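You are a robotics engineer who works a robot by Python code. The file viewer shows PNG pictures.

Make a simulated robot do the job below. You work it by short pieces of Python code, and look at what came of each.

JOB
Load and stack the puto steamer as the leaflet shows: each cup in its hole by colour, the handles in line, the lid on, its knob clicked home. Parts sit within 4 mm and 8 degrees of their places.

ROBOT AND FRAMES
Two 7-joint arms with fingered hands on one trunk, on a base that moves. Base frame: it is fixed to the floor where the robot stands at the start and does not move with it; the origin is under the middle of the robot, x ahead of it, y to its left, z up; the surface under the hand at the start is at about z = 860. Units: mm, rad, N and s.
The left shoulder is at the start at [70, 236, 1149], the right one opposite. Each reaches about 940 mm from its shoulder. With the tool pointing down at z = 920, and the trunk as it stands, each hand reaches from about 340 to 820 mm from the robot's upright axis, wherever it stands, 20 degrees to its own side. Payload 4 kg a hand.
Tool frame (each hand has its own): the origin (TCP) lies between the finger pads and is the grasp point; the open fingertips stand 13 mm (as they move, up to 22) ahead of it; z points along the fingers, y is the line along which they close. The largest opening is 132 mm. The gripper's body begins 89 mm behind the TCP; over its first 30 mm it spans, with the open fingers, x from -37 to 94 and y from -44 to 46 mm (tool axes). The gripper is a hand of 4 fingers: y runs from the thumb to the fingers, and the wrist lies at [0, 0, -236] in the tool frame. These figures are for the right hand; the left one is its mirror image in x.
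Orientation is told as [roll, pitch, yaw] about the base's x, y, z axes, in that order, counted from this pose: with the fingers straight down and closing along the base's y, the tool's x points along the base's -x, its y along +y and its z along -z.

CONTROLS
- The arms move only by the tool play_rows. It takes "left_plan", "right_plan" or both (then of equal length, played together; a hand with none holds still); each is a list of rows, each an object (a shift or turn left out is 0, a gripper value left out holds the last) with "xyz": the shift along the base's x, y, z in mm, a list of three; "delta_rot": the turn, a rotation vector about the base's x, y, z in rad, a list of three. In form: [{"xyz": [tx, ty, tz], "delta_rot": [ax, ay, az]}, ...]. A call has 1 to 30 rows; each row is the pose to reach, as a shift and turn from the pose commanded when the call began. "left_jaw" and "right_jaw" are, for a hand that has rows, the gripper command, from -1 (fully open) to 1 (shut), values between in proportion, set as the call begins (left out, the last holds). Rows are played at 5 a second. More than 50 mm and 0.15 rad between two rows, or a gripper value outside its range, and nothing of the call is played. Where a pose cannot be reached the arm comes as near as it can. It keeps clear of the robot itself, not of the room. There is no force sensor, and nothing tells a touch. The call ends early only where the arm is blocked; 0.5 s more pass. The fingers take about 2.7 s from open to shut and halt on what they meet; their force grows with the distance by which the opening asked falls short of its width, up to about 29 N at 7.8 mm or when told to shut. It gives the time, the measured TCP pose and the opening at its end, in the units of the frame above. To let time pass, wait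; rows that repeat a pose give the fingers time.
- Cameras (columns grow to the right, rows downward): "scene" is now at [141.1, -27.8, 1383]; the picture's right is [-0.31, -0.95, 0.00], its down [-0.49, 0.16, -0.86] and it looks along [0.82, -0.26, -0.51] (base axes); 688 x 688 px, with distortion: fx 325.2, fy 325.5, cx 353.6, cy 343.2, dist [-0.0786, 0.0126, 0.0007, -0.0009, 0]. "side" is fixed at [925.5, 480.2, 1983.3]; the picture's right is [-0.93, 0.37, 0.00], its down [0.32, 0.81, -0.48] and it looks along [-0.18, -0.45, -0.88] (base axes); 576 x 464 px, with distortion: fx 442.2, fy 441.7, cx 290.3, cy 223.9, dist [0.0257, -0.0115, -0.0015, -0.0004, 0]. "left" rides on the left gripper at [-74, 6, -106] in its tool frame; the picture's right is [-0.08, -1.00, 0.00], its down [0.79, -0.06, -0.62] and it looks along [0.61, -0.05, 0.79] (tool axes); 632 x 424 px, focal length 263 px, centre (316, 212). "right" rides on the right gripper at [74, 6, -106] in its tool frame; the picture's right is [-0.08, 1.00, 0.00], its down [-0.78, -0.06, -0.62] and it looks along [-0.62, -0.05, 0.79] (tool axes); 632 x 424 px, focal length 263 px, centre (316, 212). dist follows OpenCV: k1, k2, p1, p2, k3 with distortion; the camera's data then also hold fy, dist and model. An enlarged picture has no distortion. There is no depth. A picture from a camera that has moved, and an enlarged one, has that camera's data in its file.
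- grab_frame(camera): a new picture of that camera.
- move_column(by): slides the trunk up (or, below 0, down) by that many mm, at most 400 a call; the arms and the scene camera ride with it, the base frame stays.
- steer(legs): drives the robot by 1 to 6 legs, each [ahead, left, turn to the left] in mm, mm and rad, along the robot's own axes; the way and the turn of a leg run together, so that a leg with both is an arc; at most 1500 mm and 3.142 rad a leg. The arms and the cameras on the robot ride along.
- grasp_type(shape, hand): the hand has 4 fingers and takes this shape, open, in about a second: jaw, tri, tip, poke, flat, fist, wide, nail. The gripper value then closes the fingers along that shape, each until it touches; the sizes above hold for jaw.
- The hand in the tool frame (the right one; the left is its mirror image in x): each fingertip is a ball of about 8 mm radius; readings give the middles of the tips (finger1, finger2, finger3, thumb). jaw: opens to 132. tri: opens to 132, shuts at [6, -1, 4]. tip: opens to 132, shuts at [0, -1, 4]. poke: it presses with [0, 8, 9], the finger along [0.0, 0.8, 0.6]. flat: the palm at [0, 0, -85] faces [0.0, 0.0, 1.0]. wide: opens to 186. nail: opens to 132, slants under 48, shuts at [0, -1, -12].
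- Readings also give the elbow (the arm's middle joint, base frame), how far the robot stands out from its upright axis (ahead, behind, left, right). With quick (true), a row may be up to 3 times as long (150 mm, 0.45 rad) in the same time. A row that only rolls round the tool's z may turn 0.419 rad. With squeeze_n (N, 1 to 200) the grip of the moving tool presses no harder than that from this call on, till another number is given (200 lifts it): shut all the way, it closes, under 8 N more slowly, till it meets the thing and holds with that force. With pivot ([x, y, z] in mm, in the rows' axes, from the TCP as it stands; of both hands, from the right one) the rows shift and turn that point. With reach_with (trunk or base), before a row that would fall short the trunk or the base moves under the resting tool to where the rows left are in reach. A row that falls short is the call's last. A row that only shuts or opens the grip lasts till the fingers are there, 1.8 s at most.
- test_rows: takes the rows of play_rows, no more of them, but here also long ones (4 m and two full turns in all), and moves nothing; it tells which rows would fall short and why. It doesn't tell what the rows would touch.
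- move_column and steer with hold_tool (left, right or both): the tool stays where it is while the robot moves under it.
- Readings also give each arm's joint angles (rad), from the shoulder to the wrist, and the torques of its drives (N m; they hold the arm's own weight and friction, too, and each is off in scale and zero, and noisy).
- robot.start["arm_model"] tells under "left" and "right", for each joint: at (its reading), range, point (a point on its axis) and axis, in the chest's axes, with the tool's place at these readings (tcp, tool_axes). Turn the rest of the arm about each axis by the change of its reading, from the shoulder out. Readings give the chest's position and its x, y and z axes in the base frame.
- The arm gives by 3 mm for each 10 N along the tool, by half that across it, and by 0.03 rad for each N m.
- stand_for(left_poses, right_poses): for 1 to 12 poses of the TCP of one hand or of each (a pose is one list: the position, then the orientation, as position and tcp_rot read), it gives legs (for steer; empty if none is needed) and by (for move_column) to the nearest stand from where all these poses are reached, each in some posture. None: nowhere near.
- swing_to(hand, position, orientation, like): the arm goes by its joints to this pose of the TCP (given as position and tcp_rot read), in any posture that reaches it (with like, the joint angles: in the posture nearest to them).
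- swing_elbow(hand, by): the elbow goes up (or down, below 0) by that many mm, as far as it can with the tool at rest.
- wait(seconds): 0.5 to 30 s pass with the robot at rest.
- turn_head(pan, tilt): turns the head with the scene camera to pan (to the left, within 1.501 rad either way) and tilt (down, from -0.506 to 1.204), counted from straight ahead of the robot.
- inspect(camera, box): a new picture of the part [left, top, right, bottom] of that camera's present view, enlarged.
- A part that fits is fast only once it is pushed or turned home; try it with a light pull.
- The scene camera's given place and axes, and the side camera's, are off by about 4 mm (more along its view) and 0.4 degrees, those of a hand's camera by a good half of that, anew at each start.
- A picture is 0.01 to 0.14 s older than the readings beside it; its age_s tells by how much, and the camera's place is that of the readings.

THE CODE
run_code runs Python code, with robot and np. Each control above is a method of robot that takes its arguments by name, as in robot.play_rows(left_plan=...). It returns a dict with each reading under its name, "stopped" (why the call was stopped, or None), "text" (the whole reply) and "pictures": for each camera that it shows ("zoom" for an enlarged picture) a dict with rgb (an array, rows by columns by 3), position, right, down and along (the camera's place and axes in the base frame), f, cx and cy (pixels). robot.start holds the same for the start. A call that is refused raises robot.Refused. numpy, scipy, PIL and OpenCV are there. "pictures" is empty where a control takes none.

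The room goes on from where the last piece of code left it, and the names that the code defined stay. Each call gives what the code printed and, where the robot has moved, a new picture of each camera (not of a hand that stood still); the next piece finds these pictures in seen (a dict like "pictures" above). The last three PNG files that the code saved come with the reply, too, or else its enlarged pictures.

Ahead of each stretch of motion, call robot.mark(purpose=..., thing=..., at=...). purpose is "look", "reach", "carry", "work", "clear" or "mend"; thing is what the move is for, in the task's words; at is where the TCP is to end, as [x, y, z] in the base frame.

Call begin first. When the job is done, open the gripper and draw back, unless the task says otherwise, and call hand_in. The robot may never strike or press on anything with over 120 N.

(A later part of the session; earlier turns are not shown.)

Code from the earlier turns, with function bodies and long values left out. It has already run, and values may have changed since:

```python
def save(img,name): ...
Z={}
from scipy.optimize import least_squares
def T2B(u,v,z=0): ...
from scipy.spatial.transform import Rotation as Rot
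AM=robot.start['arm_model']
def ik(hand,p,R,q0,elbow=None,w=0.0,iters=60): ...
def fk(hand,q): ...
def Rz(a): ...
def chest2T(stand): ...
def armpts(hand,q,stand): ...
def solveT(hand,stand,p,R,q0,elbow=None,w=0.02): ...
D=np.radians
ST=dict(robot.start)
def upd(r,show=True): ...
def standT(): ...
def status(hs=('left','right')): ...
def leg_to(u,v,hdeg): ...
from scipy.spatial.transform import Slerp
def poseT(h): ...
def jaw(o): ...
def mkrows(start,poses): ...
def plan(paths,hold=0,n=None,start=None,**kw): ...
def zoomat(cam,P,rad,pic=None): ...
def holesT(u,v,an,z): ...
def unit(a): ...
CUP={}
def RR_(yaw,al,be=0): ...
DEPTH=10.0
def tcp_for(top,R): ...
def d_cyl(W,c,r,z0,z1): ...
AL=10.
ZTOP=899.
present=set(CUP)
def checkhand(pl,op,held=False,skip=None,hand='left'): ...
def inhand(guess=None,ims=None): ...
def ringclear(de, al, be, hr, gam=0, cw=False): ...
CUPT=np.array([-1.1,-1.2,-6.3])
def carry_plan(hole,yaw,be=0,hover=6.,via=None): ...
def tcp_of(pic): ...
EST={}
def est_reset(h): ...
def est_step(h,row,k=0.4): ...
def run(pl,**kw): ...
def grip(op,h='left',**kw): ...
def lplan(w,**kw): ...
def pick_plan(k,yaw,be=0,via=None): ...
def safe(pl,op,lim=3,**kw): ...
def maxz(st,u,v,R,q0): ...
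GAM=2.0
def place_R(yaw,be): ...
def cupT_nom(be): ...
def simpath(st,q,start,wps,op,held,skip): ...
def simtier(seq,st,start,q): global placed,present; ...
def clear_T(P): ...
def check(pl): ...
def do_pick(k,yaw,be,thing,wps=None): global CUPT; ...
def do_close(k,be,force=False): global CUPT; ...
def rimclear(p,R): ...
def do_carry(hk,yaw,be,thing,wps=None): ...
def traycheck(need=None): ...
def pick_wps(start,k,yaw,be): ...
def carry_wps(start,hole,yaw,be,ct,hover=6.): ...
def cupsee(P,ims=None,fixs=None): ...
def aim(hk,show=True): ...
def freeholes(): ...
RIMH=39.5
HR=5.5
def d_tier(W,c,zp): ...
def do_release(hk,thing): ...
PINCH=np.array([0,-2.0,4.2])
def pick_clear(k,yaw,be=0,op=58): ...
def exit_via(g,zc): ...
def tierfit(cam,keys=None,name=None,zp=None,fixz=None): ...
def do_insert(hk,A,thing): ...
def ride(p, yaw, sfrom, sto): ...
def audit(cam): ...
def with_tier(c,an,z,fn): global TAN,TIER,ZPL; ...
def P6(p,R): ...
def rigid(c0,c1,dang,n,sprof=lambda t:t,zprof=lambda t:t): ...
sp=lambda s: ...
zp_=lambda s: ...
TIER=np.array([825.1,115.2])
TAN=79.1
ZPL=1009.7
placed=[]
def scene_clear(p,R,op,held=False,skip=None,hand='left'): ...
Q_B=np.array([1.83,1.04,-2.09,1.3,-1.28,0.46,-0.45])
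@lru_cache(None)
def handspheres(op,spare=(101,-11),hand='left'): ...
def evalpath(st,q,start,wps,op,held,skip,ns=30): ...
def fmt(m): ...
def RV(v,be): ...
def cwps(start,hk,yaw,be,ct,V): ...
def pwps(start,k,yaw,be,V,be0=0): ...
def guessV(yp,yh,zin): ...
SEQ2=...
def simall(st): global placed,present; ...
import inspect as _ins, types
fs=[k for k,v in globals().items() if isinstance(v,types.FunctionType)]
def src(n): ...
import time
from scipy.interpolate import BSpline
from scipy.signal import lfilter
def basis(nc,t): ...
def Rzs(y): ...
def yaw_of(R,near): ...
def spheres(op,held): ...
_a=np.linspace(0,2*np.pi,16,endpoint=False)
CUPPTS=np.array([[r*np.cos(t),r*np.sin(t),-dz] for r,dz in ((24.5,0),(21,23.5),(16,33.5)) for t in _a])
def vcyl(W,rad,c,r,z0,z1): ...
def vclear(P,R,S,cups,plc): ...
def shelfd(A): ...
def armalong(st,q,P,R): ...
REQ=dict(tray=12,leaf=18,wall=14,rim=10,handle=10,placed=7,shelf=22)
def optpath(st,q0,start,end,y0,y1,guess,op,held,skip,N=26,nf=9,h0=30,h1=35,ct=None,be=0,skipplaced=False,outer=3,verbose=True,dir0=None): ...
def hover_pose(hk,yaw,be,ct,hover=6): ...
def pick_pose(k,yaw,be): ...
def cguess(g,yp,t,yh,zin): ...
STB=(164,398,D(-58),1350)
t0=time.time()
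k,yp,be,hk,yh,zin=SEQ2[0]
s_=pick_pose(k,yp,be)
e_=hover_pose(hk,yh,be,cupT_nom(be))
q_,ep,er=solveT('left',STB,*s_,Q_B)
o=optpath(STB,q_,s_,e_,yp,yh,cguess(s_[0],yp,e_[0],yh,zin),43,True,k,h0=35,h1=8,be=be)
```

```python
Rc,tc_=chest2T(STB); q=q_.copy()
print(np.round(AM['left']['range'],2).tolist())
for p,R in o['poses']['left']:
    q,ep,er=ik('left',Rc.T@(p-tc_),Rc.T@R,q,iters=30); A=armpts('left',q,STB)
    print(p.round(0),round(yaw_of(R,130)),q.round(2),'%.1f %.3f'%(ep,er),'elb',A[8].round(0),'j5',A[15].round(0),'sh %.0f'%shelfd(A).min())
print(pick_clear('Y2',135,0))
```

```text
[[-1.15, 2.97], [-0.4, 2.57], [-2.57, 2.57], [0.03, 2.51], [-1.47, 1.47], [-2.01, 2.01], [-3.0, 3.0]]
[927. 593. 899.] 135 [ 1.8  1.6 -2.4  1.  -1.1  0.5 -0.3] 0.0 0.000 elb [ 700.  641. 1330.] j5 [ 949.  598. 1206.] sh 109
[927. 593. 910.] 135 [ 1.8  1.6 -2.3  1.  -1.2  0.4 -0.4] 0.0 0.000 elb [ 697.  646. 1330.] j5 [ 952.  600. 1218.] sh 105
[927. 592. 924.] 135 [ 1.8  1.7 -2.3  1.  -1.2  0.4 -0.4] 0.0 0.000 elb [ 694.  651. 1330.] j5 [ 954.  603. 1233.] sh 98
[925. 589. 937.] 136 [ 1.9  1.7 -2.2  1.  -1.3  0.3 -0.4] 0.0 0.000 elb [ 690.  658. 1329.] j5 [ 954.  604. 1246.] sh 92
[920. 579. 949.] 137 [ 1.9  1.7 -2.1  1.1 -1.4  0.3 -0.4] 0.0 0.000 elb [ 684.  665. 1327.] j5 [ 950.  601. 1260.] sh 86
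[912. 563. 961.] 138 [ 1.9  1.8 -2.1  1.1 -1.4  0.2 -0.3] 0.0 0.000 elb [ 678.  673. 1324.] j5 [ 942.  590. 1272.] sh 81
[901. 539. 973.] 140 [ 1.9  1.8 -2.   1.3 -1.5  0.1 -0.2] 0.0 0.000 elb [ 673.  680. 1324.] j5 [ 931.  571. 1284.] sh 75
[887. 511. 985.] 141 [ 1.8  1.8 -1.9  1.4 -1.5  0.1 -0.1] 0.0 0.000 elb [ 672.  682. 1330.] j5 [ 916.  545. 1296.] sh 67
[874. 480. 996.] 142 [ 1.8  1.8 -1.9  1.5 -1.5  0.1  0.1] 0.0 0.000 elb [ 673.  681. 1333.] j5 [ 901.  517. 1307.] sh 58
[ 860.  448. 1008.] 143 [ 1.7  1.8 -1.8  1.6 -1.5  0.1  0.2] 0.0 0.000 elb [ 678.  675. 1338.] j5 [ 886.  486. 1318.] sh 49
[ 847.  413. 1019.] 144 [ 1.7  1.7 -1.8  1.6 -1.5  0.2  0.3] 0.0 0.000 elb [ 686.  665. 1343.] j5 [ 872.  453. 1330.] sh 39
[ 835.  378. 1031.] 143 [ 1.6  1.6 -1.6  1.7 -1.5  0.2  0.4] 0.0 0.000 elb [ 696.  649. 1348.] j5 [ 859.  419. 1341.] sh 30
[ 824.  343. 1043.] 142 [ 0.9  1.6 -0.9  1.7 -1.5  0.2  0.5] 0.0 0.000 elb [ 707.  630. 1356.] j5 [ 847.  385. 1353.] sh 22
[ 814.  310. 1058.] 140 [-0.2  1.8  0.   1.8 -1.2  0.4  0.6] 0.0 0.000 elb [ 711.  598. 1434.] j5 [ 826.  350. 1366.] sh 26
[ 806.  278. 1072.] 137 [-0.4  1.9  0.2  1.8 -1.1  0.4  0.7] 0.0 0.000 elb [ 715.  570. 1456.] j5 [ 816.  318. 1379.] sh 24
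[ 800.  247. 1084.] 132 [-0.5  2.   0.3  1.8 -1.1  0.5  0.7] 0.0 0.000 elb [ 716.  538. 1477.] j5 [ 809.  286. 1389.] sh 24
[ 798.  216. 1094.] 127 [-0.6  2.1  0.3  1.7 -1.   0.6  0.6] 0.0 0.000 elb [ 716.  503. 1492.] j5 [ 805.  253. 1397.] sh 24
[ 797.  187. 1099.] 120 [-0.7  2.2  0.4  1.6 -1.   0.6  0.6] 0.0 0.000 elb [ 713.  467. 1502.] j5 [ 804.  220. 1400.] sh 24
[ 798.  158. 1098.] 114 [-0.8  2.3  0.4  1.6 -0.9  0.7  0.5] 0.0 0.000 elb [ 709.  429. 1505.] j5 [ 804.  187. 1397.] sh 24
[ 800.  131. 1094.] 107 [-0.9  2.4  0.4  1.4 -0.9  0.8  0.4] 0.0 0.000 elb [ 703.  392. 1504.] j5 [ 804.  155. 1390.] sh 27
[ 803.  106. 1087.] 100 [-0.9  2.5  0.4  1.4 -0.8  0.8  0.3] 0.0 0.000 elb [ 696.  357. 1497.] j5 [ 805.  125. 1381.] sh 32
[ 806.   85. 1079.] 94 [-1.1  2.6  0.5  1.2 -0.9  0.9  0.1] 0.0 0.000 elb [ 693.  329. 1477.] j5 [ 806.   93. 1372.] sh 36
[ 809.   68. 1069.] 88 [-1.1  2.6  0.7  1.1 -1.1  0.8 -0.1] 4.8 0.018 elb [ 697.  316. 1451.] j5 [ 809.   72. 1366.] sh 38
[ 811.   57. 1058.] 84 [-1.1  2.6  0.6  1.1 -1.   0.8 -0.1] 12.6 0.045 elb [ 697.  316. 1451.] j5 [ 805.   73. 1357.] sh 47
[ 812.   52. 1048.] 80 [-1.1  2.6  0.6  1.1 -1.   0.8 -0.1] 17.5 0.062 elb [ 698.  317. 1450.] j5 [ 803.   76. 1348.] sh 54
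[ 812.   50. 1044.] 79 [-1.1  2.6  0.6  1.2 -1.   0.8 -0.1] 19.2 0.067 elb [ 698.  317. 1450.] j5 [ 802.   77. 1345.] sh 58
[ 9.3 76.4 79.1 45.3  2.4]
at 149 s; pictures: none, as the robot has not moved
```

```python
print({k:v for k,v in robot.start.items() if k not in('pictures','arm_model','text')}.keys())
print(robot.start['text'][:2500])
for z in (2000,2100,2200,2250,2300):
    try:
        r=robot.stand_for(left_poses=[[300,300,z,0,-3.1,0]]); print(z,r['text'][:300])
    except Exception as e: print(z,e)
```

```text
dict_keys(['stopped', 'clock', 'left_position', 'left_tcp_rot', 'left_opening', 'left_shape', 'left_fingertips', 'left_joint angles', 'left_joint torques', 'left_elbow', 'right_position', 'right_tcp_rot', 'right_opening', 'right_shape', 'right_fingertips', 'right_joint angles', 'right_joint torques', 'right_elbow', 'trunk travel left (down, up)', 'robot x, y, heading', 'stands out', 'chest position', 'chest axes', 'head pan, tilt'])
clock: 0.0
left_position: [459.7, 155.2, 1188.5]
left_tcp_rot: [-0.001, 0.002, 0.0]
left_opening: 132.0
left_shape: jaw
left_fingertips: [[-23.1, 74.1, 4.8], [1.4, 73.9, 5.4], [22.6, 74.0, 5.5], [0.6, -76.4, 4.7]]
left_joint angles: [2.759, 0.346, -2.208, 1.667, -1.461, 1.056, -2.142]
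left_joint torques: [19.13, -0.72, 4.96, -8.34, -0.02, -0.08, -0.14]
left_elbow: [212.5, 329.1, 1451.9]
right_position: [530.8, -178.5, 1211.8]
right_tcp_rot: [-0.001, 0.004, 0.001]
right_opening: 131.7
right_shape: jaw
right_fingertips: [[23.5, 73.5, 4.9], [0.9, 74.3, 5.5], [-23.8, 74.2, 4.1], [0.5, -75.1, 4.3]]
right_joint angles: [2.717, 0.115, -2.532, 1.309, -1.463, 1.241, 0.649]
right_joint torques: [15.42, 1.71, 1.83, -6.76, 0.09, -0.07, 0.03]
right_elbow: [238.3, -256.0, 1456.1]
trunk travel left (down, up): [-628.0, 312.0]
robot x, y, heading: [-0.1, 2.7, 0.002]
stands out: [585.0, 288.0, 409.0, 335.0]
chest position: [4.2, 1.5, 1148.3]
chest axes: [[1.0, 0.0, -0.0031], [0.0, 1.0, -0.0002], [0.0031, 0.0002, 1.0]]
head pan, tilt: [-0.312, 0.536]
2000 legs: []
by: 0.0
2100 legs: []
by: 0.0
2200 legs: []
by: 100.0
2250 legs: [[-75.0, 0.0, 0.0]]
by: 100.0
2300 legs: [[-75.0, 0.0, 0.0]]
by: 100.0
at 149 s; pictures: scene, side
```

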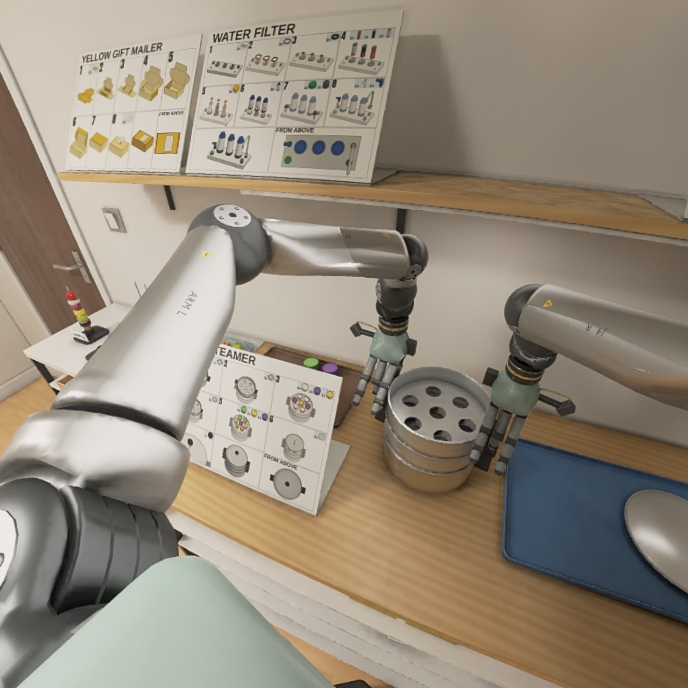

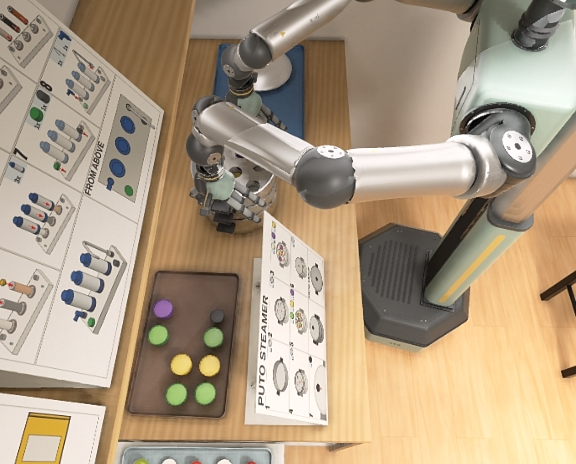

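```python
print(ST['trunk travel left (down, up)'])
def simseq(st,SEQ,verbose=True,outer=2,q0=None):
    global present,placed
    pr,pc=set(present),list(placed); out=[]
    try:
        start=(np.array([835,275,1056.]),RR_(100,5)); q,ep,er=solveT('left',st,*start,Q_B if q0 is None else q0); last=None
        for k,yp,be,hk,yh,zin in SEQ:
            g=pick_pose(k,yp,be); print(k,hk)
            if last is None: G=np.array([[870,400,1020,120],[g[0][0],g[0][1],g[0][2]+65,yp]]); y0=100
            else: G=cguess(g[0],yp,start[0],last[0],1065)[::-1]; y0=last[0]
            o=optpath(st,q,start,g,y0,yp,G,58,False,k,h0=0 if last is None else 22,h1=35,be=be,skipplaced=True,outer=outer,N=26 if last else 18,dir0=None if last is None else -start[1][:2,2]); out.append(o); q=o['q']
            present.discard(k); e=hover_pose(hk,yh,be,cupT_nom(be))
            o=optpath(st,q,g,e,yp,yh,cguess(g[0],yp,e[0],yh,zin),43,True,k,h0=35,h1=6,be=be,outer=outer,N=28); out.append(o); q=o['q']
            start=(e[0]-[0,0,10],e[1]); placed.append(holesT(*TIER,TAN,ZPL)[hk][:2]); last=(yh,zin,be)
    finally:
        present=pr; placed=pc
    return out
t0=time.time(); OUT=simseq((164,398,D(-58),1410),SEQ2); print(time.time()-t0)
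```

```text
[-796.0, 144.0]
Y2 180
    tray 9.3 leaf 17.7 rim 35.9 handle 25.9 shelf 7.7 err 0.0 jm 0.60 vmax 33.9 wmax 3.2 amax 8.0
    tray 2.7 leaf 17.7 rim 9.2 handle 21.5 shelf 21.2 err 0.0 jm 0.45 vmax 36.3 wmax 6.5 amax 8.7
G3 240
    tray 12.8 leaf 17.8 rim 8.8 handle 15.2 shelf 21.2 err 0.0 jm 0.44 vmax 45.0 wmax 7.6 amax 11.5
    tray 2.7 leaf 16.6 rim 9.2 handle 19.6 placed 5.7 shelf 17.0 err 0.0 jm 0.57 vmax 39.3 wmax 8.2 amax 11.1
G4 300
    tray 6.9 leaf 17.8 rim 8.8 handle 20.7 placed 6.3 shelf 13.9 err 0.0 jm 0.71 Aleaf 56.6 vmax 43.3 wmax 8.1 amax 15.7
    tray 8.8 leaf 18.0 rim 9.2 handle 21.4 placed 13.6 shelf 19.6 err 0.0 jm 0.66 Aleaf 56.6 vmax 34.0 wmax 3.9 amax 6.5
Y3 0
    tray 12.7 leaf 17.9 rim 8.8 handle 23.7 placed 6.3 shelf 20.0 err 0.0 jm 0.68 Aleaf 50.6 vmax 35.1 wmax 6.6 amax 7.9
    tray 12.1 leaf 29.6 rim 9.2 handle 21.1 placed 13.6 shelf 30.1 err 0.0 jm 0.25 Aleaf 50.6 vmax 29.8 wmax 2.2 amax 5.7
P1 c
    tray 4.6 leaf 32.9 wall 31.2 rim 8.8 handle 12.8 placed 6.3 shelf 22.1 err 0.0 jm 0.24 vmax 26.6 wmax 7.6 amax 6.2
    tray 5.8 leaf 21.1 wall 32.6 rim 10.0 handle 11.6 placed 7.0 shelf 22.8 err 0.0 jm 0.67 vmax 25.4 wmax 3.9 amax 5.2
G2 120
    tray 9.9 leaf 18.0 rim 6.9 handle 20.7 placed 2.3 shelf 34.4 err 0.0 jm 0.62 Aleaf 52.0 vmax 30.8 wmax 1.1 amax 5.9
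    tray 11.7 leaf 18.0 rim 9.2 handle 16.7 placed 13.6 shelf 29.5 err 0.0 jm 0.61 Aleaf 52.0 vmax 28.4 wmax 1.0 amax 5.1
G1 60
    tray 33.4 leaf 17.9 wall 29.6 rim 8.8 handle 17.0 placed 6.3 shelf 21.9 err 0.0 jm 0.61 vmax 35.6 wmax 4.3 amax 7.0
    tray 33.4 leaf 18.3 wall 31.0 rim 6.3 handle 11.9 placed 9.3 shelf 22.1 err 0.0 jm 0.51 vmax 29.5 wmax 1.0 amax 6.0
61.62520670890808
at 149 s; pictures: none, as the robot has not moved
```

```python
def scan(st,OUT,q0=None,show=False):
    Rc,tc_=chest2T(st); q,ep,er=solveT('left',st,*OUT[0]['poses']['left'][0],Q_B if q0 is None else q0); Q=[];em=0;sh=[];lf=99
    for o in OUT:
        s_=99; n0=len(Q)
        for p,R in o['poses']['left']:
            q,ep,er=ik('left',Rc.T@(p-tc_),Rc.T@R,q,iters=6); Q.append(q); em=max(em,ep+200*er); A=armpts('left',q,st); s_=min(s_,shelfd(A).min()); lf=min(lf,clear_T(A)[0].min()-45)
        sh.append(round(s_))
        if show: print('     ',np.min(Q[n0:],0).round(2).tolist(),np.max(Q[n0:],0).round(2).tolist())
    Q=np.array(Q); print(np.round([st[0],st[1],np.degrees(st[2]),st[3]]).tolist(),'err %.1f'%em,'leaf %.0f'%lf,'shelf',sh,'\n     min',Q.min(0).round(2).tolist(),'max',Q.max(0).round(2).tolist(),'step',np.abs(np.diff(Q,axis=0)).max(0).round(2).tolist())
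for st in [(164,398,D(-58),1390),(164,398,D(-58),1410),(164,398,D(-58),1435),(164,398,D(-52),1410),(164,398,D(-46),1410),(164,350,D(-46),1410),(164,350,D(-52),1410),(164,300,D(-40),1410),(164,250,D(-30),1410)]:
    scan(st,OUT)
```

```text
[164.0, 398.0, -58.0, 1390.0] err 0.0 leaf 51 shelf [10, 22, 22, 18, 13, 21, 20, 32, 23, 23, 36, 31, 22, 23] 
     min [1.43, 0.42, -2.57, 0.72, -1.45, -0.19, -0.51] max [2.15, 2.19, -1.87, 1.95, -0.47, 0.86, 2.96] step [0.09, 0.14, 0.13, 0.2, 0.15, 0.14, 0.22]
[164.0, 398.0, -58.0, 1410.0] err 0.0 leaf 51 shelf [10, 21, 21, 17, 14, 20, 20, 30, 23, 23, 35, 30, 22, 22] 
     min [1.3, 0.41, -2.57, 0.7, -1.38, -0.21, -0.45] max [2.17, 2.16, -1.92, 1.94, -0.3, 0.85, 2.96] step [0.11, 0.14, 0.13, 0.2, 0.17, 0.15, 0.21]
[164.0, 398.0, -58.0, 1435.0] err 0.0 leaf 50 shelf [9, 20, 19, 17, 14, 18, 19, 29, 22, 23, 34, 29, 22, 22] 
     min [1.03, 0.4, -2.57, 0.66, -1.29, -0.22, -0.39] max [2.03, 2.13, -1.98, 1.92, -0.12, 0.87, 2.95] step [0.12, 0.14, 0.14, 0.2, 0.19, 0.15, 0.21]
[164.0, 398.0, -52.0, 1410.0] err 163.3 leaf 48 shelf [12, 23, 55, 11, 3, 9, 9, 27, 22, 23, 34, 30, 23, 23] 
     min [0.76, 0.08, -2.57, 0.03, -1.47, -0.25, -1.09] max [1.84, 1.89, -1.04, 1.9, -0.44, 1.44, 2.86] step [0.21, 0.17, 0.42, 0.5, 0.36, 0.35, 0.4]
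[164.0, 398.0, -46.0, 1410.0] err 62.5 leaf 49 shelf [14, 25, 28, 27, 23, 22, 21, 33, 25, 26, 37, 33, 25, 26] 
     min [1.24, 0.11, -2.57, 0.46, -1.37, -0.15, -0.37] max [1.98, 1.78, -1.79, 1.84, -0.62, 1.04, 2.86] step [0.1, 0.19, 0.26, 0.28, 0.41, 0.28, 0.33]
[164.0, 350.0, -46.0, 1410.0] err 0.0 leaf 48 shelf [12, 20, 11, 10, 4, 10, 9, 28, 22, 24, 35, 31, 23, 22] 
     min [0.9, 0.12, -2.53, 0.29, -1.47, -0.26, -0.61] max [1.8, 1.81, -1.21, 1.87, -0.51, 1.03, 2.81] step [0.12, 0.18, 0.41, 0.33, 0.14, 0.38, 0.31]
[164.0, 350.0, -52.0, 1410.0] err 0.0 leaf 50 shelf [10, 19, 19, 15, 13, 20, 20, 32, 24, 25, 36, 31, 23, 24] 
     min [1.07, 0.4, -2.5, 0.65, -1.34, -0.17, -0.47] max [2.07, 2.04, -1.93, 1.93, -0.4, 0.92, 2.91] step [0.11, 0.13, 0.11, 0.19, 0.12, 0.13, 0.21]
[164.0, 300.0, -40.0, 1410.0] err 179.9 leaf 5 shelf [13, 17, 10, 17, 12, 2, -1, 8, 13, 3, 6, 30, 36, 99] 
     min [0.31, -0.25, -2.57, 0.03, -1.47, -2.01, -2.35] max [1.8, 1.37, 1.28, 1.95, -0.27, 1.35, 1.93] step [0.25, 0.36, 1.04, 0.63, 1.2, 0.95, 0.92]
[164.0, 250.0, -30.0, 1410.0] err 157.4 leaf -9 shelf [15, 43, 13, 12, 9, -5, -6, 5, 9, -4, -3, 41, 42, 35] 
     min [0.88, -0.16, -2.57, 0.03, -1.47, -1.46, -0.84] max [1.77, 1.14, 0.12, 1.61, -0.14, 1.43, 1.95] step [0.35, 0.19, 0.84, 0.35, 0.39, 0.72, 0.37]
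at 149 s; pictures: none, as the robot has not moved
```

```python
for st in [(164,370,D(-55),1410),(164,380,D(-53),1410),(164,360,D(-57),1410),(154,370,D(-55),1395)]:
    scan(st,OUT)
est_reset('left'); est_reset('right')
pL,RL=poseT('left'); pR,RRt=poseT('right'); E=np.r_[unit(TAN),0]
wl=[(pL+E*42+[0,0,3],RL,20),([872,335,1008],RR_(104,8))]
wr=[(pR-E*36+[0,0,18],RRt,20),([755,-100,1060],RRt)]
pl=plan({'left':wl,'right':wr},start=EST,v0=8,v1=6,acc=8)
checkhand(pl,59.6); checkhand(pl,62,hand='right'); print(check(pl))
q=np.array(ST['left_joint angles']); qr=np.array(ST['right_joint angles']); s0=standT()
for p,R in pl['poses']['left']: q,ep,er=solveT('left',s0,p,R,q)
for p_,R_ in pl['poses']['right']: qr,ep,er=solveT('right',s0,p_,R_,qr)
tgt=(164,370,D(-55),1410); leg=leg_to(164,370,-55); print(leg)
sts=[(s0[0],s0[1],s0[2],z) for z in np.linspace(s0[3],1410,5)]
u,v,h=s0[:3]
for i in range(20):
    d=Rz(h+leg[2]/40)@np.array([leg[0],leg[1],0])/20; u+=d[0]; v+=d[1]; h+=leg[2]/20; sts.append((u,v,h,1410))
for s_ in sts[::2]:
    q,ep,er=solveT('left',s_,p,R,q); A=armpts('left',q,s_); Ar=armpts('right',qr,s_); Rc,tc_=chest2T(s_); tr=Rc@fk('right',qr)[0]+tc_
    print(np.round([s_[0],s_[1],np.degrees(s_[2]),s_[3]]),q.round(2).tolist(),'err %.1f'%ep,'L leaf %.0f shelf %.0f'%(clear_T(A)[0].min()-45,shelfd(A).min()),'R shelf %.0f'%shelfd(Ar).min(),'R tcp',tr.round(0))
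```

```text
[164.0, 370.0, -55.0, 1410.0] err 0.0 leaf 50 shelf [10, 20, 20, 16, 14, 20, 21, 31, 23, 24, 36, 30, 23, 23] 
     min [1.17, 0.43, -2.57, 0.74, -1.39, -0.2, -0.47] max [2.19, 2.12, -1.96, 1.93, -0.29, 0.88, 2.95] step [0.13, 0.13, 0.11, 0.19, 0.15, 0.14, 0.21]
[164.0, 380.0, -53.0, 1410.0] err 0.0 leaf 49 shelf [11, 21, 18, 16, 11, 18, 17, 31, 23, 24, 35, 31, 23, 24] 
     min [1.1, 0.28, -2.44, 0.59, -1.41, -0.2, -0.46] max [1.88, 1.99, -1.77, 1.92, -0.6, 0.91, 2.89] step [0.08, 0.15, 0.19, 0.22, 0.1, 0.2, 0.23]
[164.0, 360.0, -57.0, 1410.0] err 0.0 leaf 51 shelf [8, 19, 19, 13, 11, 18, 19, 30, 22, 22, 34, 29, 21, 22] 
     min [1.12, 0.54, -2.57, 0.74, -1.43, -0.22, -0.51] max [2.18, 2.19, -1.92, 1.95, -0.18, 0.92, 2.94] step [0.19, 0.12, 0.15, 0.17, 0.2, 0.17, 0.22]
[154.0, 370.0, -55.0, 1395.0] err 0.0 leaf 50 shelf [10, 21, 21, 19, 14, 22, 21, 33, 24, 25, 37, 32, 23, 24] 
     min [1.16, 0.39, -2.47, 0.68, -1.41, -0.17, -0.51] max [2.13, 2.09, -1.9, 1.91, -0.42, 0.91, 2.9] step [0.11, 0.14, 0.14, 0.2, 0.13, 0.15, 0.22]
  hand {'tray cups': 99.0, 'leaf': 37.6, 'wall': 127.5, 'rim': 9.2, 'handle': 6.3, 'placed': 99.0}
  hand {'tray cups': 99.0, 'leaf': 253.7, 'wall': 206.8, 'rim': 12.5, 'handle': 5.6, 'placed': 99.0}
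  sim left leaf 184 shelf 80 wall 173 err 0 q end [1.79, 0.52, -2.28, 0.79, -1.38, 0.65, -0.87]
  sim right leaf 342 shelf 146 wall 280 err 0 q end [2.02, 0.04, -2.26, 1.25, -1.05, 0.64, -0.39]
  arm gap 229
  rows 9 every row is in reach
True
[-166.08159182211128, 236.5615112523853, -0.7246301702956054]
[ 168.   87.  -13. 1317.] [1.79, 0.52, -2.28, 0.79, -1.38, 0.65, -0.87] err 0.0 L leaf 154 shelf 55 R shelf 118 R tcp [ 755. -100. 1060.]
[ 168.   87.  -13. 1363.] [1.7, 0.51, -2.27, 0.76, -1.3, 0.62, -0.84] err 0.0 L leaf 154 shelf 51 R shelf 94 R tcp [ 755. -100. 1107.]
[ 168.   87.  -13. 1410.] [1.6, 0.49, -2.27, 0.7, -1.23, 0.63, -0.83] err 0.0 L leaf 154 shelf 49 R shelf 74 R tcp [ 755. -100. 1153.]
[ 158.  115.  -18. 1410.] [1.61, 0.57, -2.23, 0.76, -1.24, 0.57, -0.78] err 0.0 L leaf 154 shelf 46 R shelf 98 R tcp [ 730. -115. 1153.]
[ 151.  142.  -22. 1410.] [1.62, 0.65, -2.19, 0.83, -1.24, 0.52, -0.73] err 0.0 L leaf 154 shelf 44 R shelf 123 R tcp [ 704. -128. 1153.]
[ 145.  171.  -26. 1410.] [1.63, 0.73, -2.16, 0.9, -1.25, 0.48, -0.68] err 0.0 L leaf 154 shelf 42 R shelf 150 R tcp [ 678. -139. 1153.]
[ 142.  199.  -30. 1410.] [1.64, 0.82, -2.14, 0.97, -1.25, 0.44, -0.62] err 0.0 L leaf 154 shelf 40 R shelf 177 R tcp [ 651. -148. 1153.]
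[ 140.  228.  -34. 1410.] [1.65, 0.9, -2.12, 1.04, -1.25, 0.4, -0.57] err 0.0 L leaf 154 shelf 39 R shelf 205 R tcp [ 623. -155. 1153.]
[ 141.  257.  -38. 1410.] [1.66, 0.98, -2.1, 1.11, -1.25, 0.36, -0.51] err 0.0 L leaf 154 shelf 37 R shelf 233 R tcp [ 594. -160. 1153.]
[ 144.  286.  -43. 1410.] [1.67, 1.06, -2.09, 1.18, -1.25, 0.33, -0.46] err 0.0 L leaf 154 shelf 34 R shelf 262 R tcp [ 566. -163. 1153.]
[ 148.  314.  -47. 1410.] [1.68, 1.15, -2.08, 1.25, -1.25, 0.3, -0.4] err 0.0 L leaf 154 shelf 32 R shelf 290 R tcp [ 537. -164. 1153.]
[ 155.  343.  -51. 1410.] [1.69, 1.23, -2.07, 1.32, -1.26, 0.26, -0.34] err 0.0 L leaf 154 shelf 29 R shelf 319 R tcp [ 508. -163. 1153.]
[ 164.  370.  -55. 1410.] [1.7, 1.31, -2.06, 1.39, -1.26, 0.23, -0.29] err 0.0 L leaf 154 shelf 27 R shelf 348 R tcp [ 479. -159. 1153.]
at 149 s; pictures: scene, side
```

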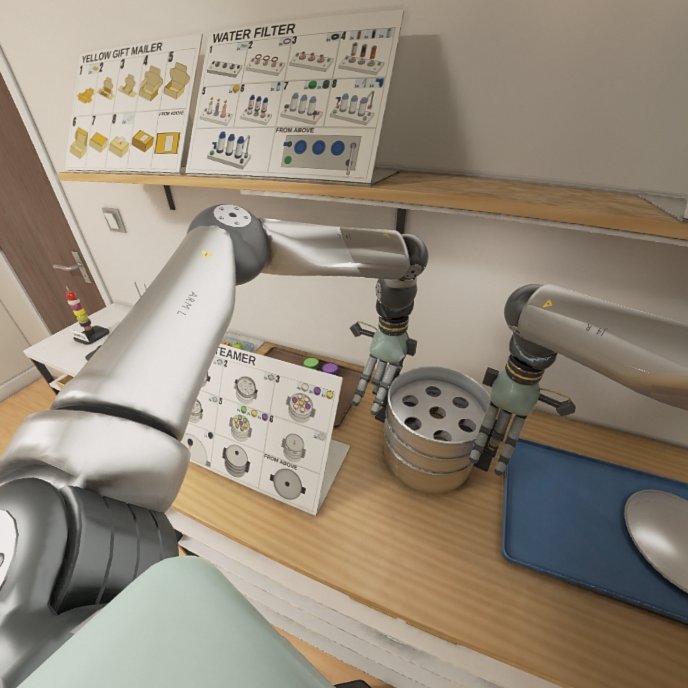

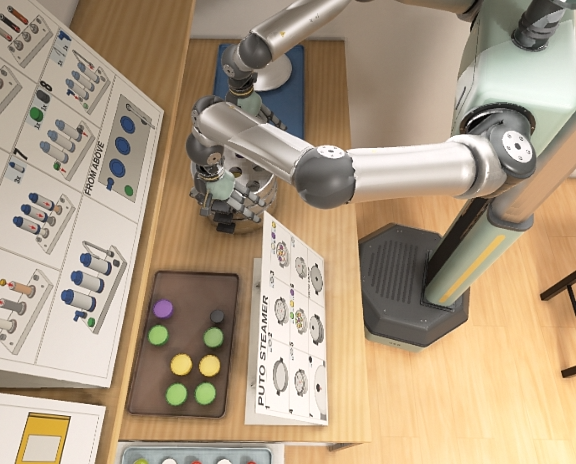

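```python
wl=[(pL+E*42+[0,0,3],RL,20),([874,338,1000],RR_(106,8))]
wr=[(pR-E*36+[0,0,14],RRt,20),([760,-95,1050],RRt)]
pl=plan({'left':wl,'right':wr},start=EST,v0=8,v1=6,acc=8)
a=checkhand(pl,59.6); b=checkhand(pl,62,hand='right'); ok=check(pl)
if ok and min(a.values())>4 and min(b.values())>4:
    robot.mark(purpose='clear',thing='second tier',at=T2B(874,338,1000).round().tolist())
    r=run(pl); status(); print(r['stopped'])
    if not r['stopped']:
        robot.mark(purpose='reach',thing='yellow cup',at=T2B(*CUP['Y2'],894).round().tolist())
        r=upd(robot.move_column(by=1402-standT()[3],hold_tool='left')); status(); print(r['stopped'])
```

```text
hand {'tray cups': 99.0, 'leaf': 38.1, 'wall': 126.1, 'rim': 9.3, 'handle': 6.3, 'placed': 99.0}
  hand {'tray cups': 99.0, 'leaf': 253.7, 'wall': 206.7, 'rim': 12.4, 'handle': 5.6, 'placed': 99.0}
  sim left leaf 184 shelf 81 wall 171 err 0 q end [1.77, 0.51, -2.28, 0.76, -1.37, 0.65, -0.85]
  sim right leaf 342 shelf 148 wall 280 err 0 q end [2.0, 0.01, -2.27, 1.22, -1.04, 0.64, -0.39]
  arm gap 230
  rows 9 every row is in reach
t 151.2 stand u 168 v 87 h -13.5 chest 1314
  left [875.7 337.7 999.3] rpyT [  8.   -0.1 106.3] open 59.6 q [1.79, 0.57, -2.24, 0.83, -1.39, 0.6, -0.83] elb [ 627.  386. 1361.] leaf 195 shelf 102 wall 174
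  right [ 759.4  -94.9 1049.7] rpyT [ 0.2 -0.2 79. ] open 62.1 q [1.99, 0.04, -2.19, 1.25, -1.11, 0.58, -0.41] elb [ 500. -226. 1439.] leaf 421 shelf 162 wall 322
None
t 153.2 stand u 168 v 87 h -13.5 chest 1404
  left [875.6 339.8 999.4] rpyT [  8.   -0.1 106.2] open 59.6 q [1.62, 0.54, -2.24, 0.76, -1.23, 0.58, -0.78] elb [ 634.  375. 1398.] leaf 195 shelf 96 wall 173
  right [ 758.2  -94.6 1137.1] rpyT [ 0.2 -0.2 79. ] open 62.1 q [1.99, 0.04, -2.2, 1.24, -1.11, 0.58, -0.4] elb [ 501. -226. 1528.] leaf 462 shelf 120 wall 320
None
at 153 s; pictures: scene, right, left, side
```

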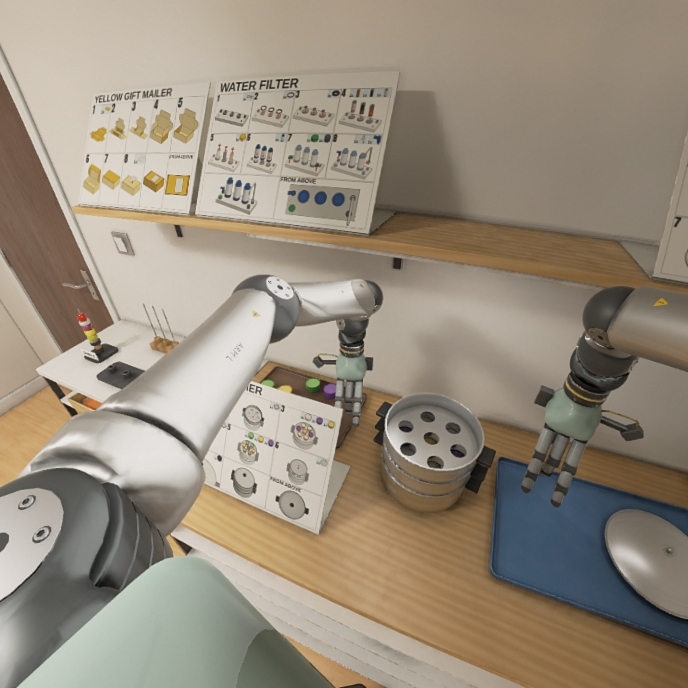

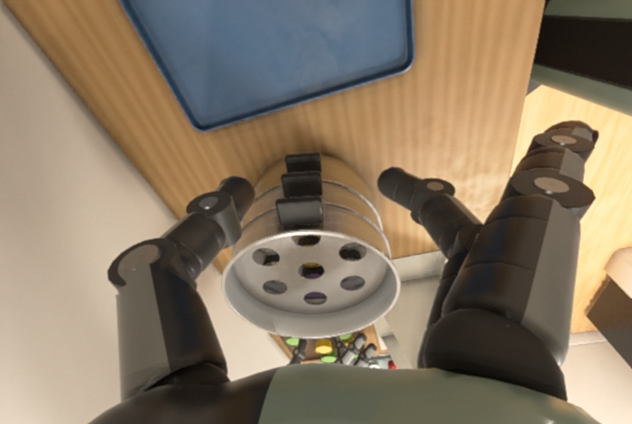

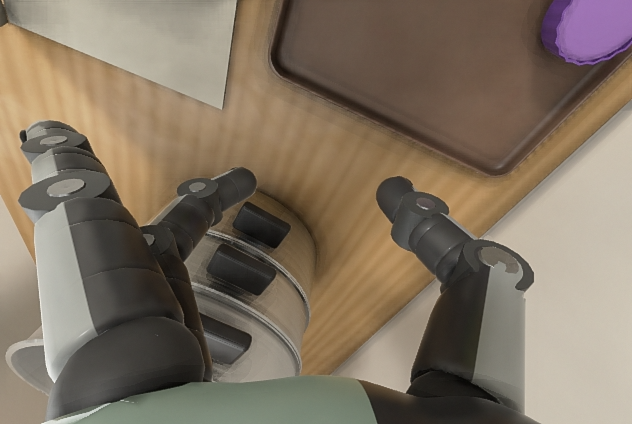

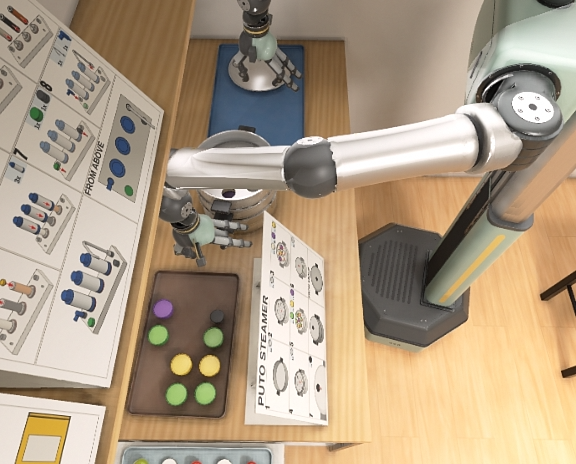

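```python
x=tierfit('scene',name='o1.png'); xr=tierfit('right',zp=robot.grab_frame(camera='right')['pictures']['right'])
Z['sc_lid2']=zoomat('scene',T2B(793,-427,895),135); save(Z['sc_lid2']['rgb'],'o2.png')
Z['sc_stack2']=zoomat('scene',T2B(825,115,960),175); save(Z['sc_stack2']['rgb'],'o3.png')
```

```text
tier scene [ 825.5  114.6   79.1 1010.3] med 0.12 [('c', 0.92), ('0', 1.0), ('60', 0.86), ('120', 0.81), ('180', 1.0), ('240', 0.72), ('300', 0.69), (107.7, 0.81), (111.7, 0.49)]
   tier right [ 823.5  116.1   79.1 1009.6] med 0.30 [('c', 0.32), ('0', 0.33), ('60', 0.42), ('120', 0.38), ('180', 0.32), ('240', 0.29), ('300', 0.29), (107.7, 0.42), (111.7, 0.35)]
at 153 s; pictures: o1.png, o2.png, o3.png
```

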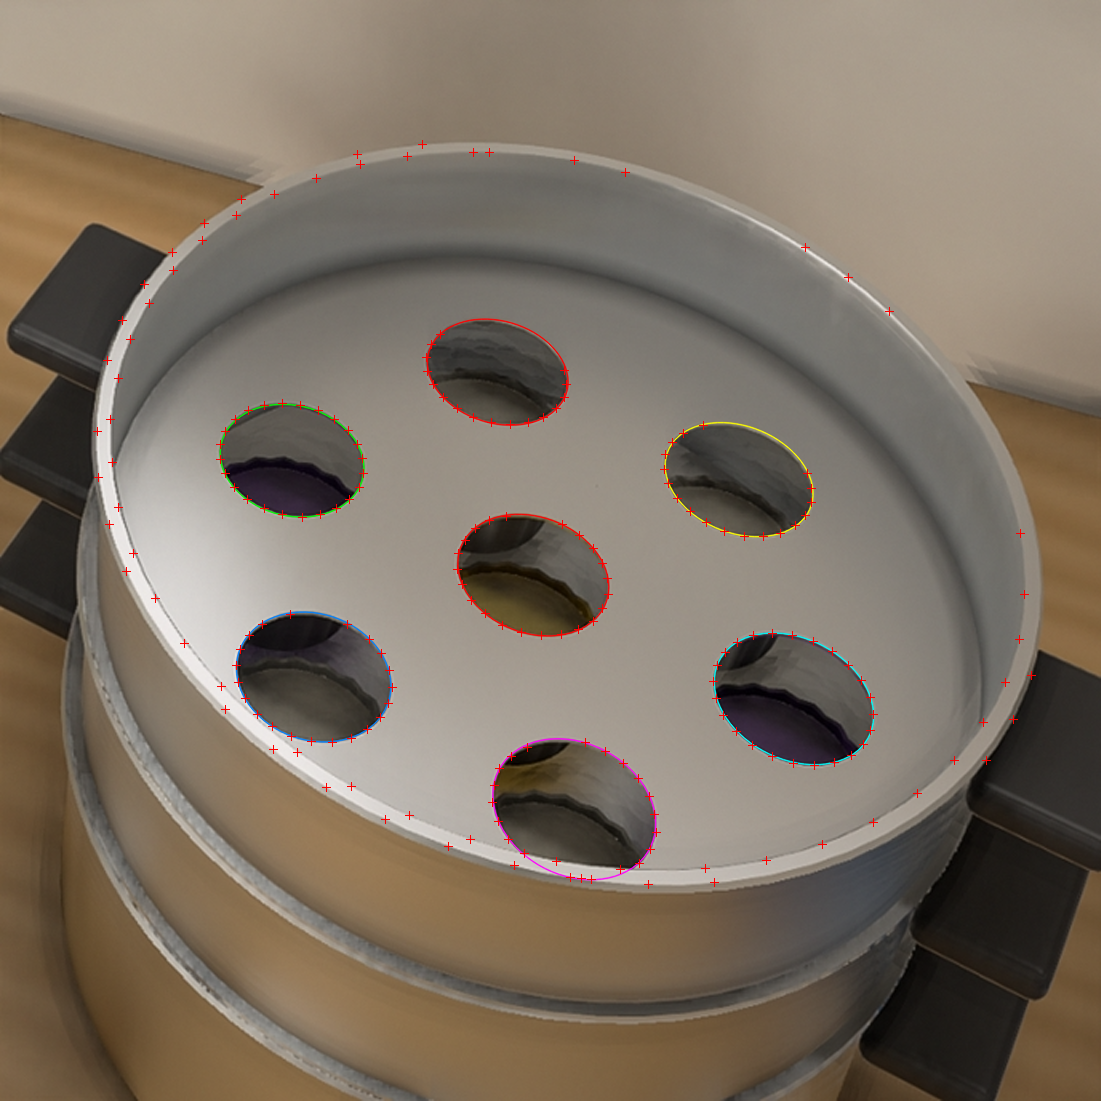

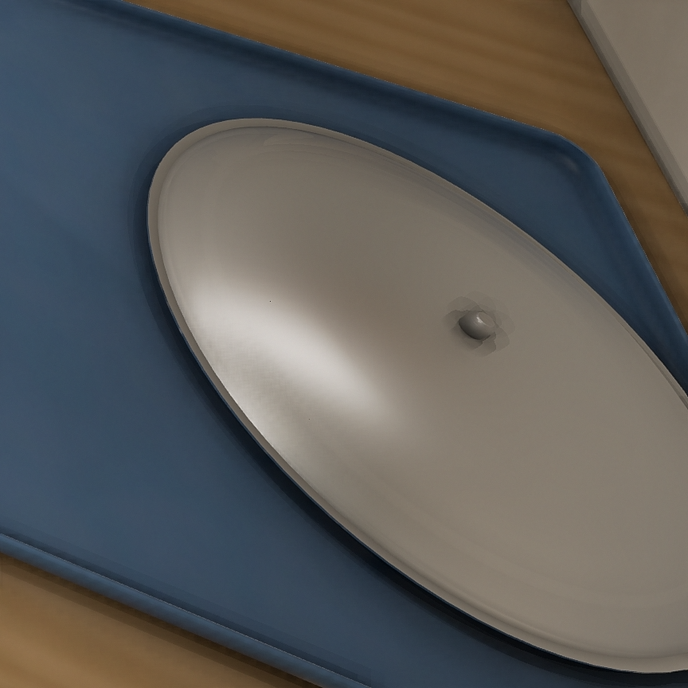

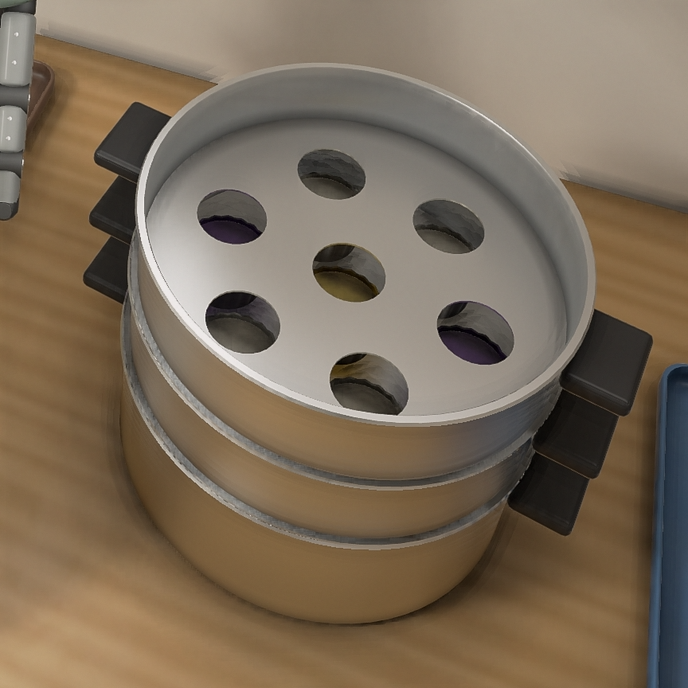

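```python
leg=leg_to(163,370,-55); print(leg)
r=upd(robot.steer(legs=[leg],hold_tool='left')); print(r['stopped']); status(); est_reset('left'); est_reset('right'); traycheck()
```

```text
[-166.92663875441752, 235.98633623461467, -0.7246301702956054]
None
t 159.5 stand u 162 v 366 h -55.4 chest 1405
  left [875.9 339.1 999.4] rpyT [  8.3  -0.1 106. ] open 59.6 q [1.68, 1.36, -2.01, 1.42, -1.28, 0.21, -0.27] elb [ 731.  551. 1402.] leaf 196 shelf 76 wall 173
  right [ 487.5 -158.7 1137.4] rpyT [ 0.2 -0.3 37.5] open 62.1 q [1.98, 0.04, -2.2, 1.24, -1.11, 0.58, -0.41] elb [ 207.  -85. 1528.] leaf 574 shelf 386 wall 430
  tray: all in place
at 160 s; pictures: scene, right, side, 439_zoom.png
```

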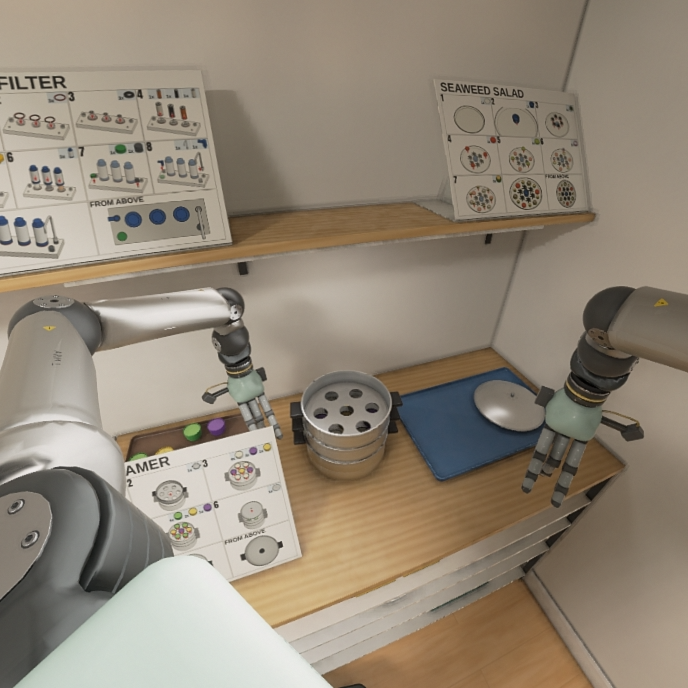

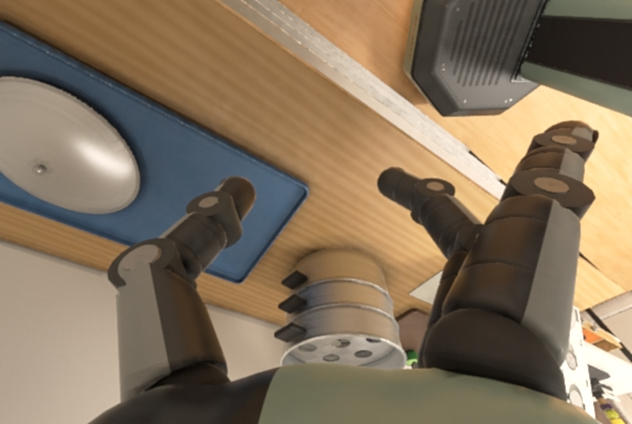

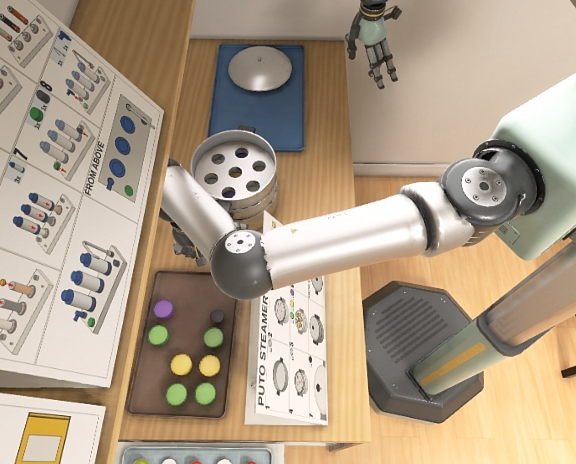

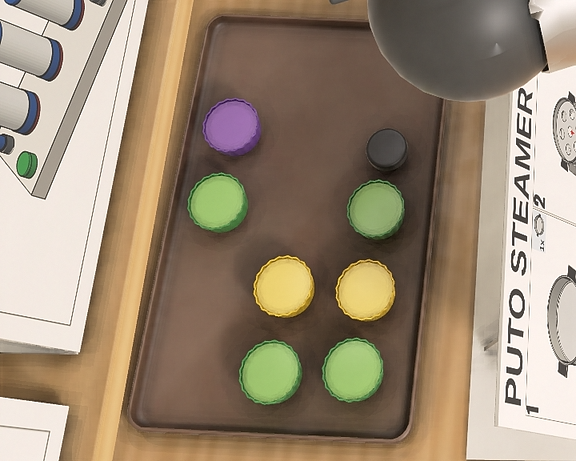

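```python
x=tierfit('scene'); x2=tierfit('side')
Z['sc_lid3']=zoomat('scene',T2B(793,-427,895),135); Z['si_lid3']=zoomat('side',T2B(793,-427,895),135); Z['r_lid3']=zoomat('right',T2B(793,-427,895),135)
LAST=None
def plan_pick(k,yp,be,N=26,G=None):
    start=EST['left']; g=pick_pose(k,yp,be); y0=yaw_of(start[1],180); inside=np.linalg.norm(start[0][:2]-TIER)<100
    if G is None: G=cguess(g[0],yp,start[0],y0,1065)[::-1]
    return optpath(standT(),np.array(ST['left_joint angles']),start,g,y0,yp,G,58,False,k,h0=22 if inside else 0,h1=35,be=be,skipplaced=inside,N=N,dir0=-start[1][:2,2]),g
def okplan(o,lim=2.3):
    m=o['m']; t=robot.test_rows(**o['rows'])['text']; print('   test:',t.split('\n')[0][:200])
    return t.startswith('every') and min(m[k] for k in('tray','rim','handle','placed'))>=lim and m['leaf']>12 and m['wall']>10 and m['shelf']>14 and m['err']<1 and m['Aleaf']>15
def go_pick(o,g,k,be,thing):
    if not okplan(o): print('NOT SAFE'); return False
    robot.mark(purpose='reach',thing=thing,at=T2B(*g[0]).round().tolist())
    r=run(o,left_jaw=jaw(59)); status(('left',)); print('   sim q',o['q'].round(2).tolist())
    if r['stopped']: print(r['stopped']); return False
    return do_close(k,be)
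def plan_carry(hk,yh,be,N=28):
    start=EST['left']; e=hover_pose(hk,yh,be,CUPT); yp=yaw_of(start[1],180)
    return optpath(standT(),np.array(ST['left_joint angles']),start,e,yp,yh,cguess(start[0],yp,e[0],yh,1065),43,True,None,h0=35,h1=6,be=be,ct=CUPT,N=N),e
def go_carry(o,e,thing):
    if not okplan(o,lim=1.5): print('NOT SAFE'); return False
    robot.mark(purpose='carry',thing=thing,at=T2B(*(e[0]-[0,0,10])).round().tolist())
    r=run(o); status(('left',)); print('   sim q',o['q'].round(2).tolist(),'tips',ST['left_fingertips'])
    return not r['stopped']
g=pick_pose('Y2',135,0)
o,g=plan_pick('Y2',135,0,N=16,G=np.array([[900,470,985,122],[g[0][0],g[0][1],g[0][2]+62,135]])); print(o['X'].round(0)); print(okplan(o))
```

```text
tier scene [ 825.8  114.6   79.1 1011.6] med 0.12 [('c', 0.94), ('0', 1.0), ('60', 0.69), ('120', 0.67), ('180', 1.0), ('240', 0.68), ('300', 0.67), (107.7, 0.79), (111.7, 0.54)]
   tier side [ 826.5  111.8   79.1 1008. ] med 0.10 [('c', 0.99), ('0', 0.93), ('60', 1.0), ('120', 0.97), ('180', 1.0), ('240', 0.86), ('300', 0.96), (107.7, 0.79), (111.7, 0.53)]
    tray 9.3 leaf 31.7 rim 57.2 handle 34.8 shelf 34.5 err 0.0 jm 0.73 vmax 28.6 wmax 2.9 amax 8.5
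[[876. 339. 999. 106.]
 [877. 346. 999. 107.]
 [880. 361. 997. 108.]
 [884. 380. 995. 110.]
 [889. 403. 992. 113.]
 [894. 429. 989. 115.]
 [900. 457. 985. 118.]
 [905. 484. 979. 121.]
 [911. 511. 974. 124.]
 [916. 536. 967. 127.]
 [920. 558. 959. 129.]
 [923. 575. 949. 132.]
 [926. 587. 939. 133.]
 [927. 593. 927. 135.]
 [927. 593. 914. 135.]
 [927. 593. 901. 135.]
 [927. 593. 894. 135.]]
   test: every row is in reach
True
at 160 s; pictures: scene, side, 446_zoom.png, 448_zoom.png, 450_zoom.png
```

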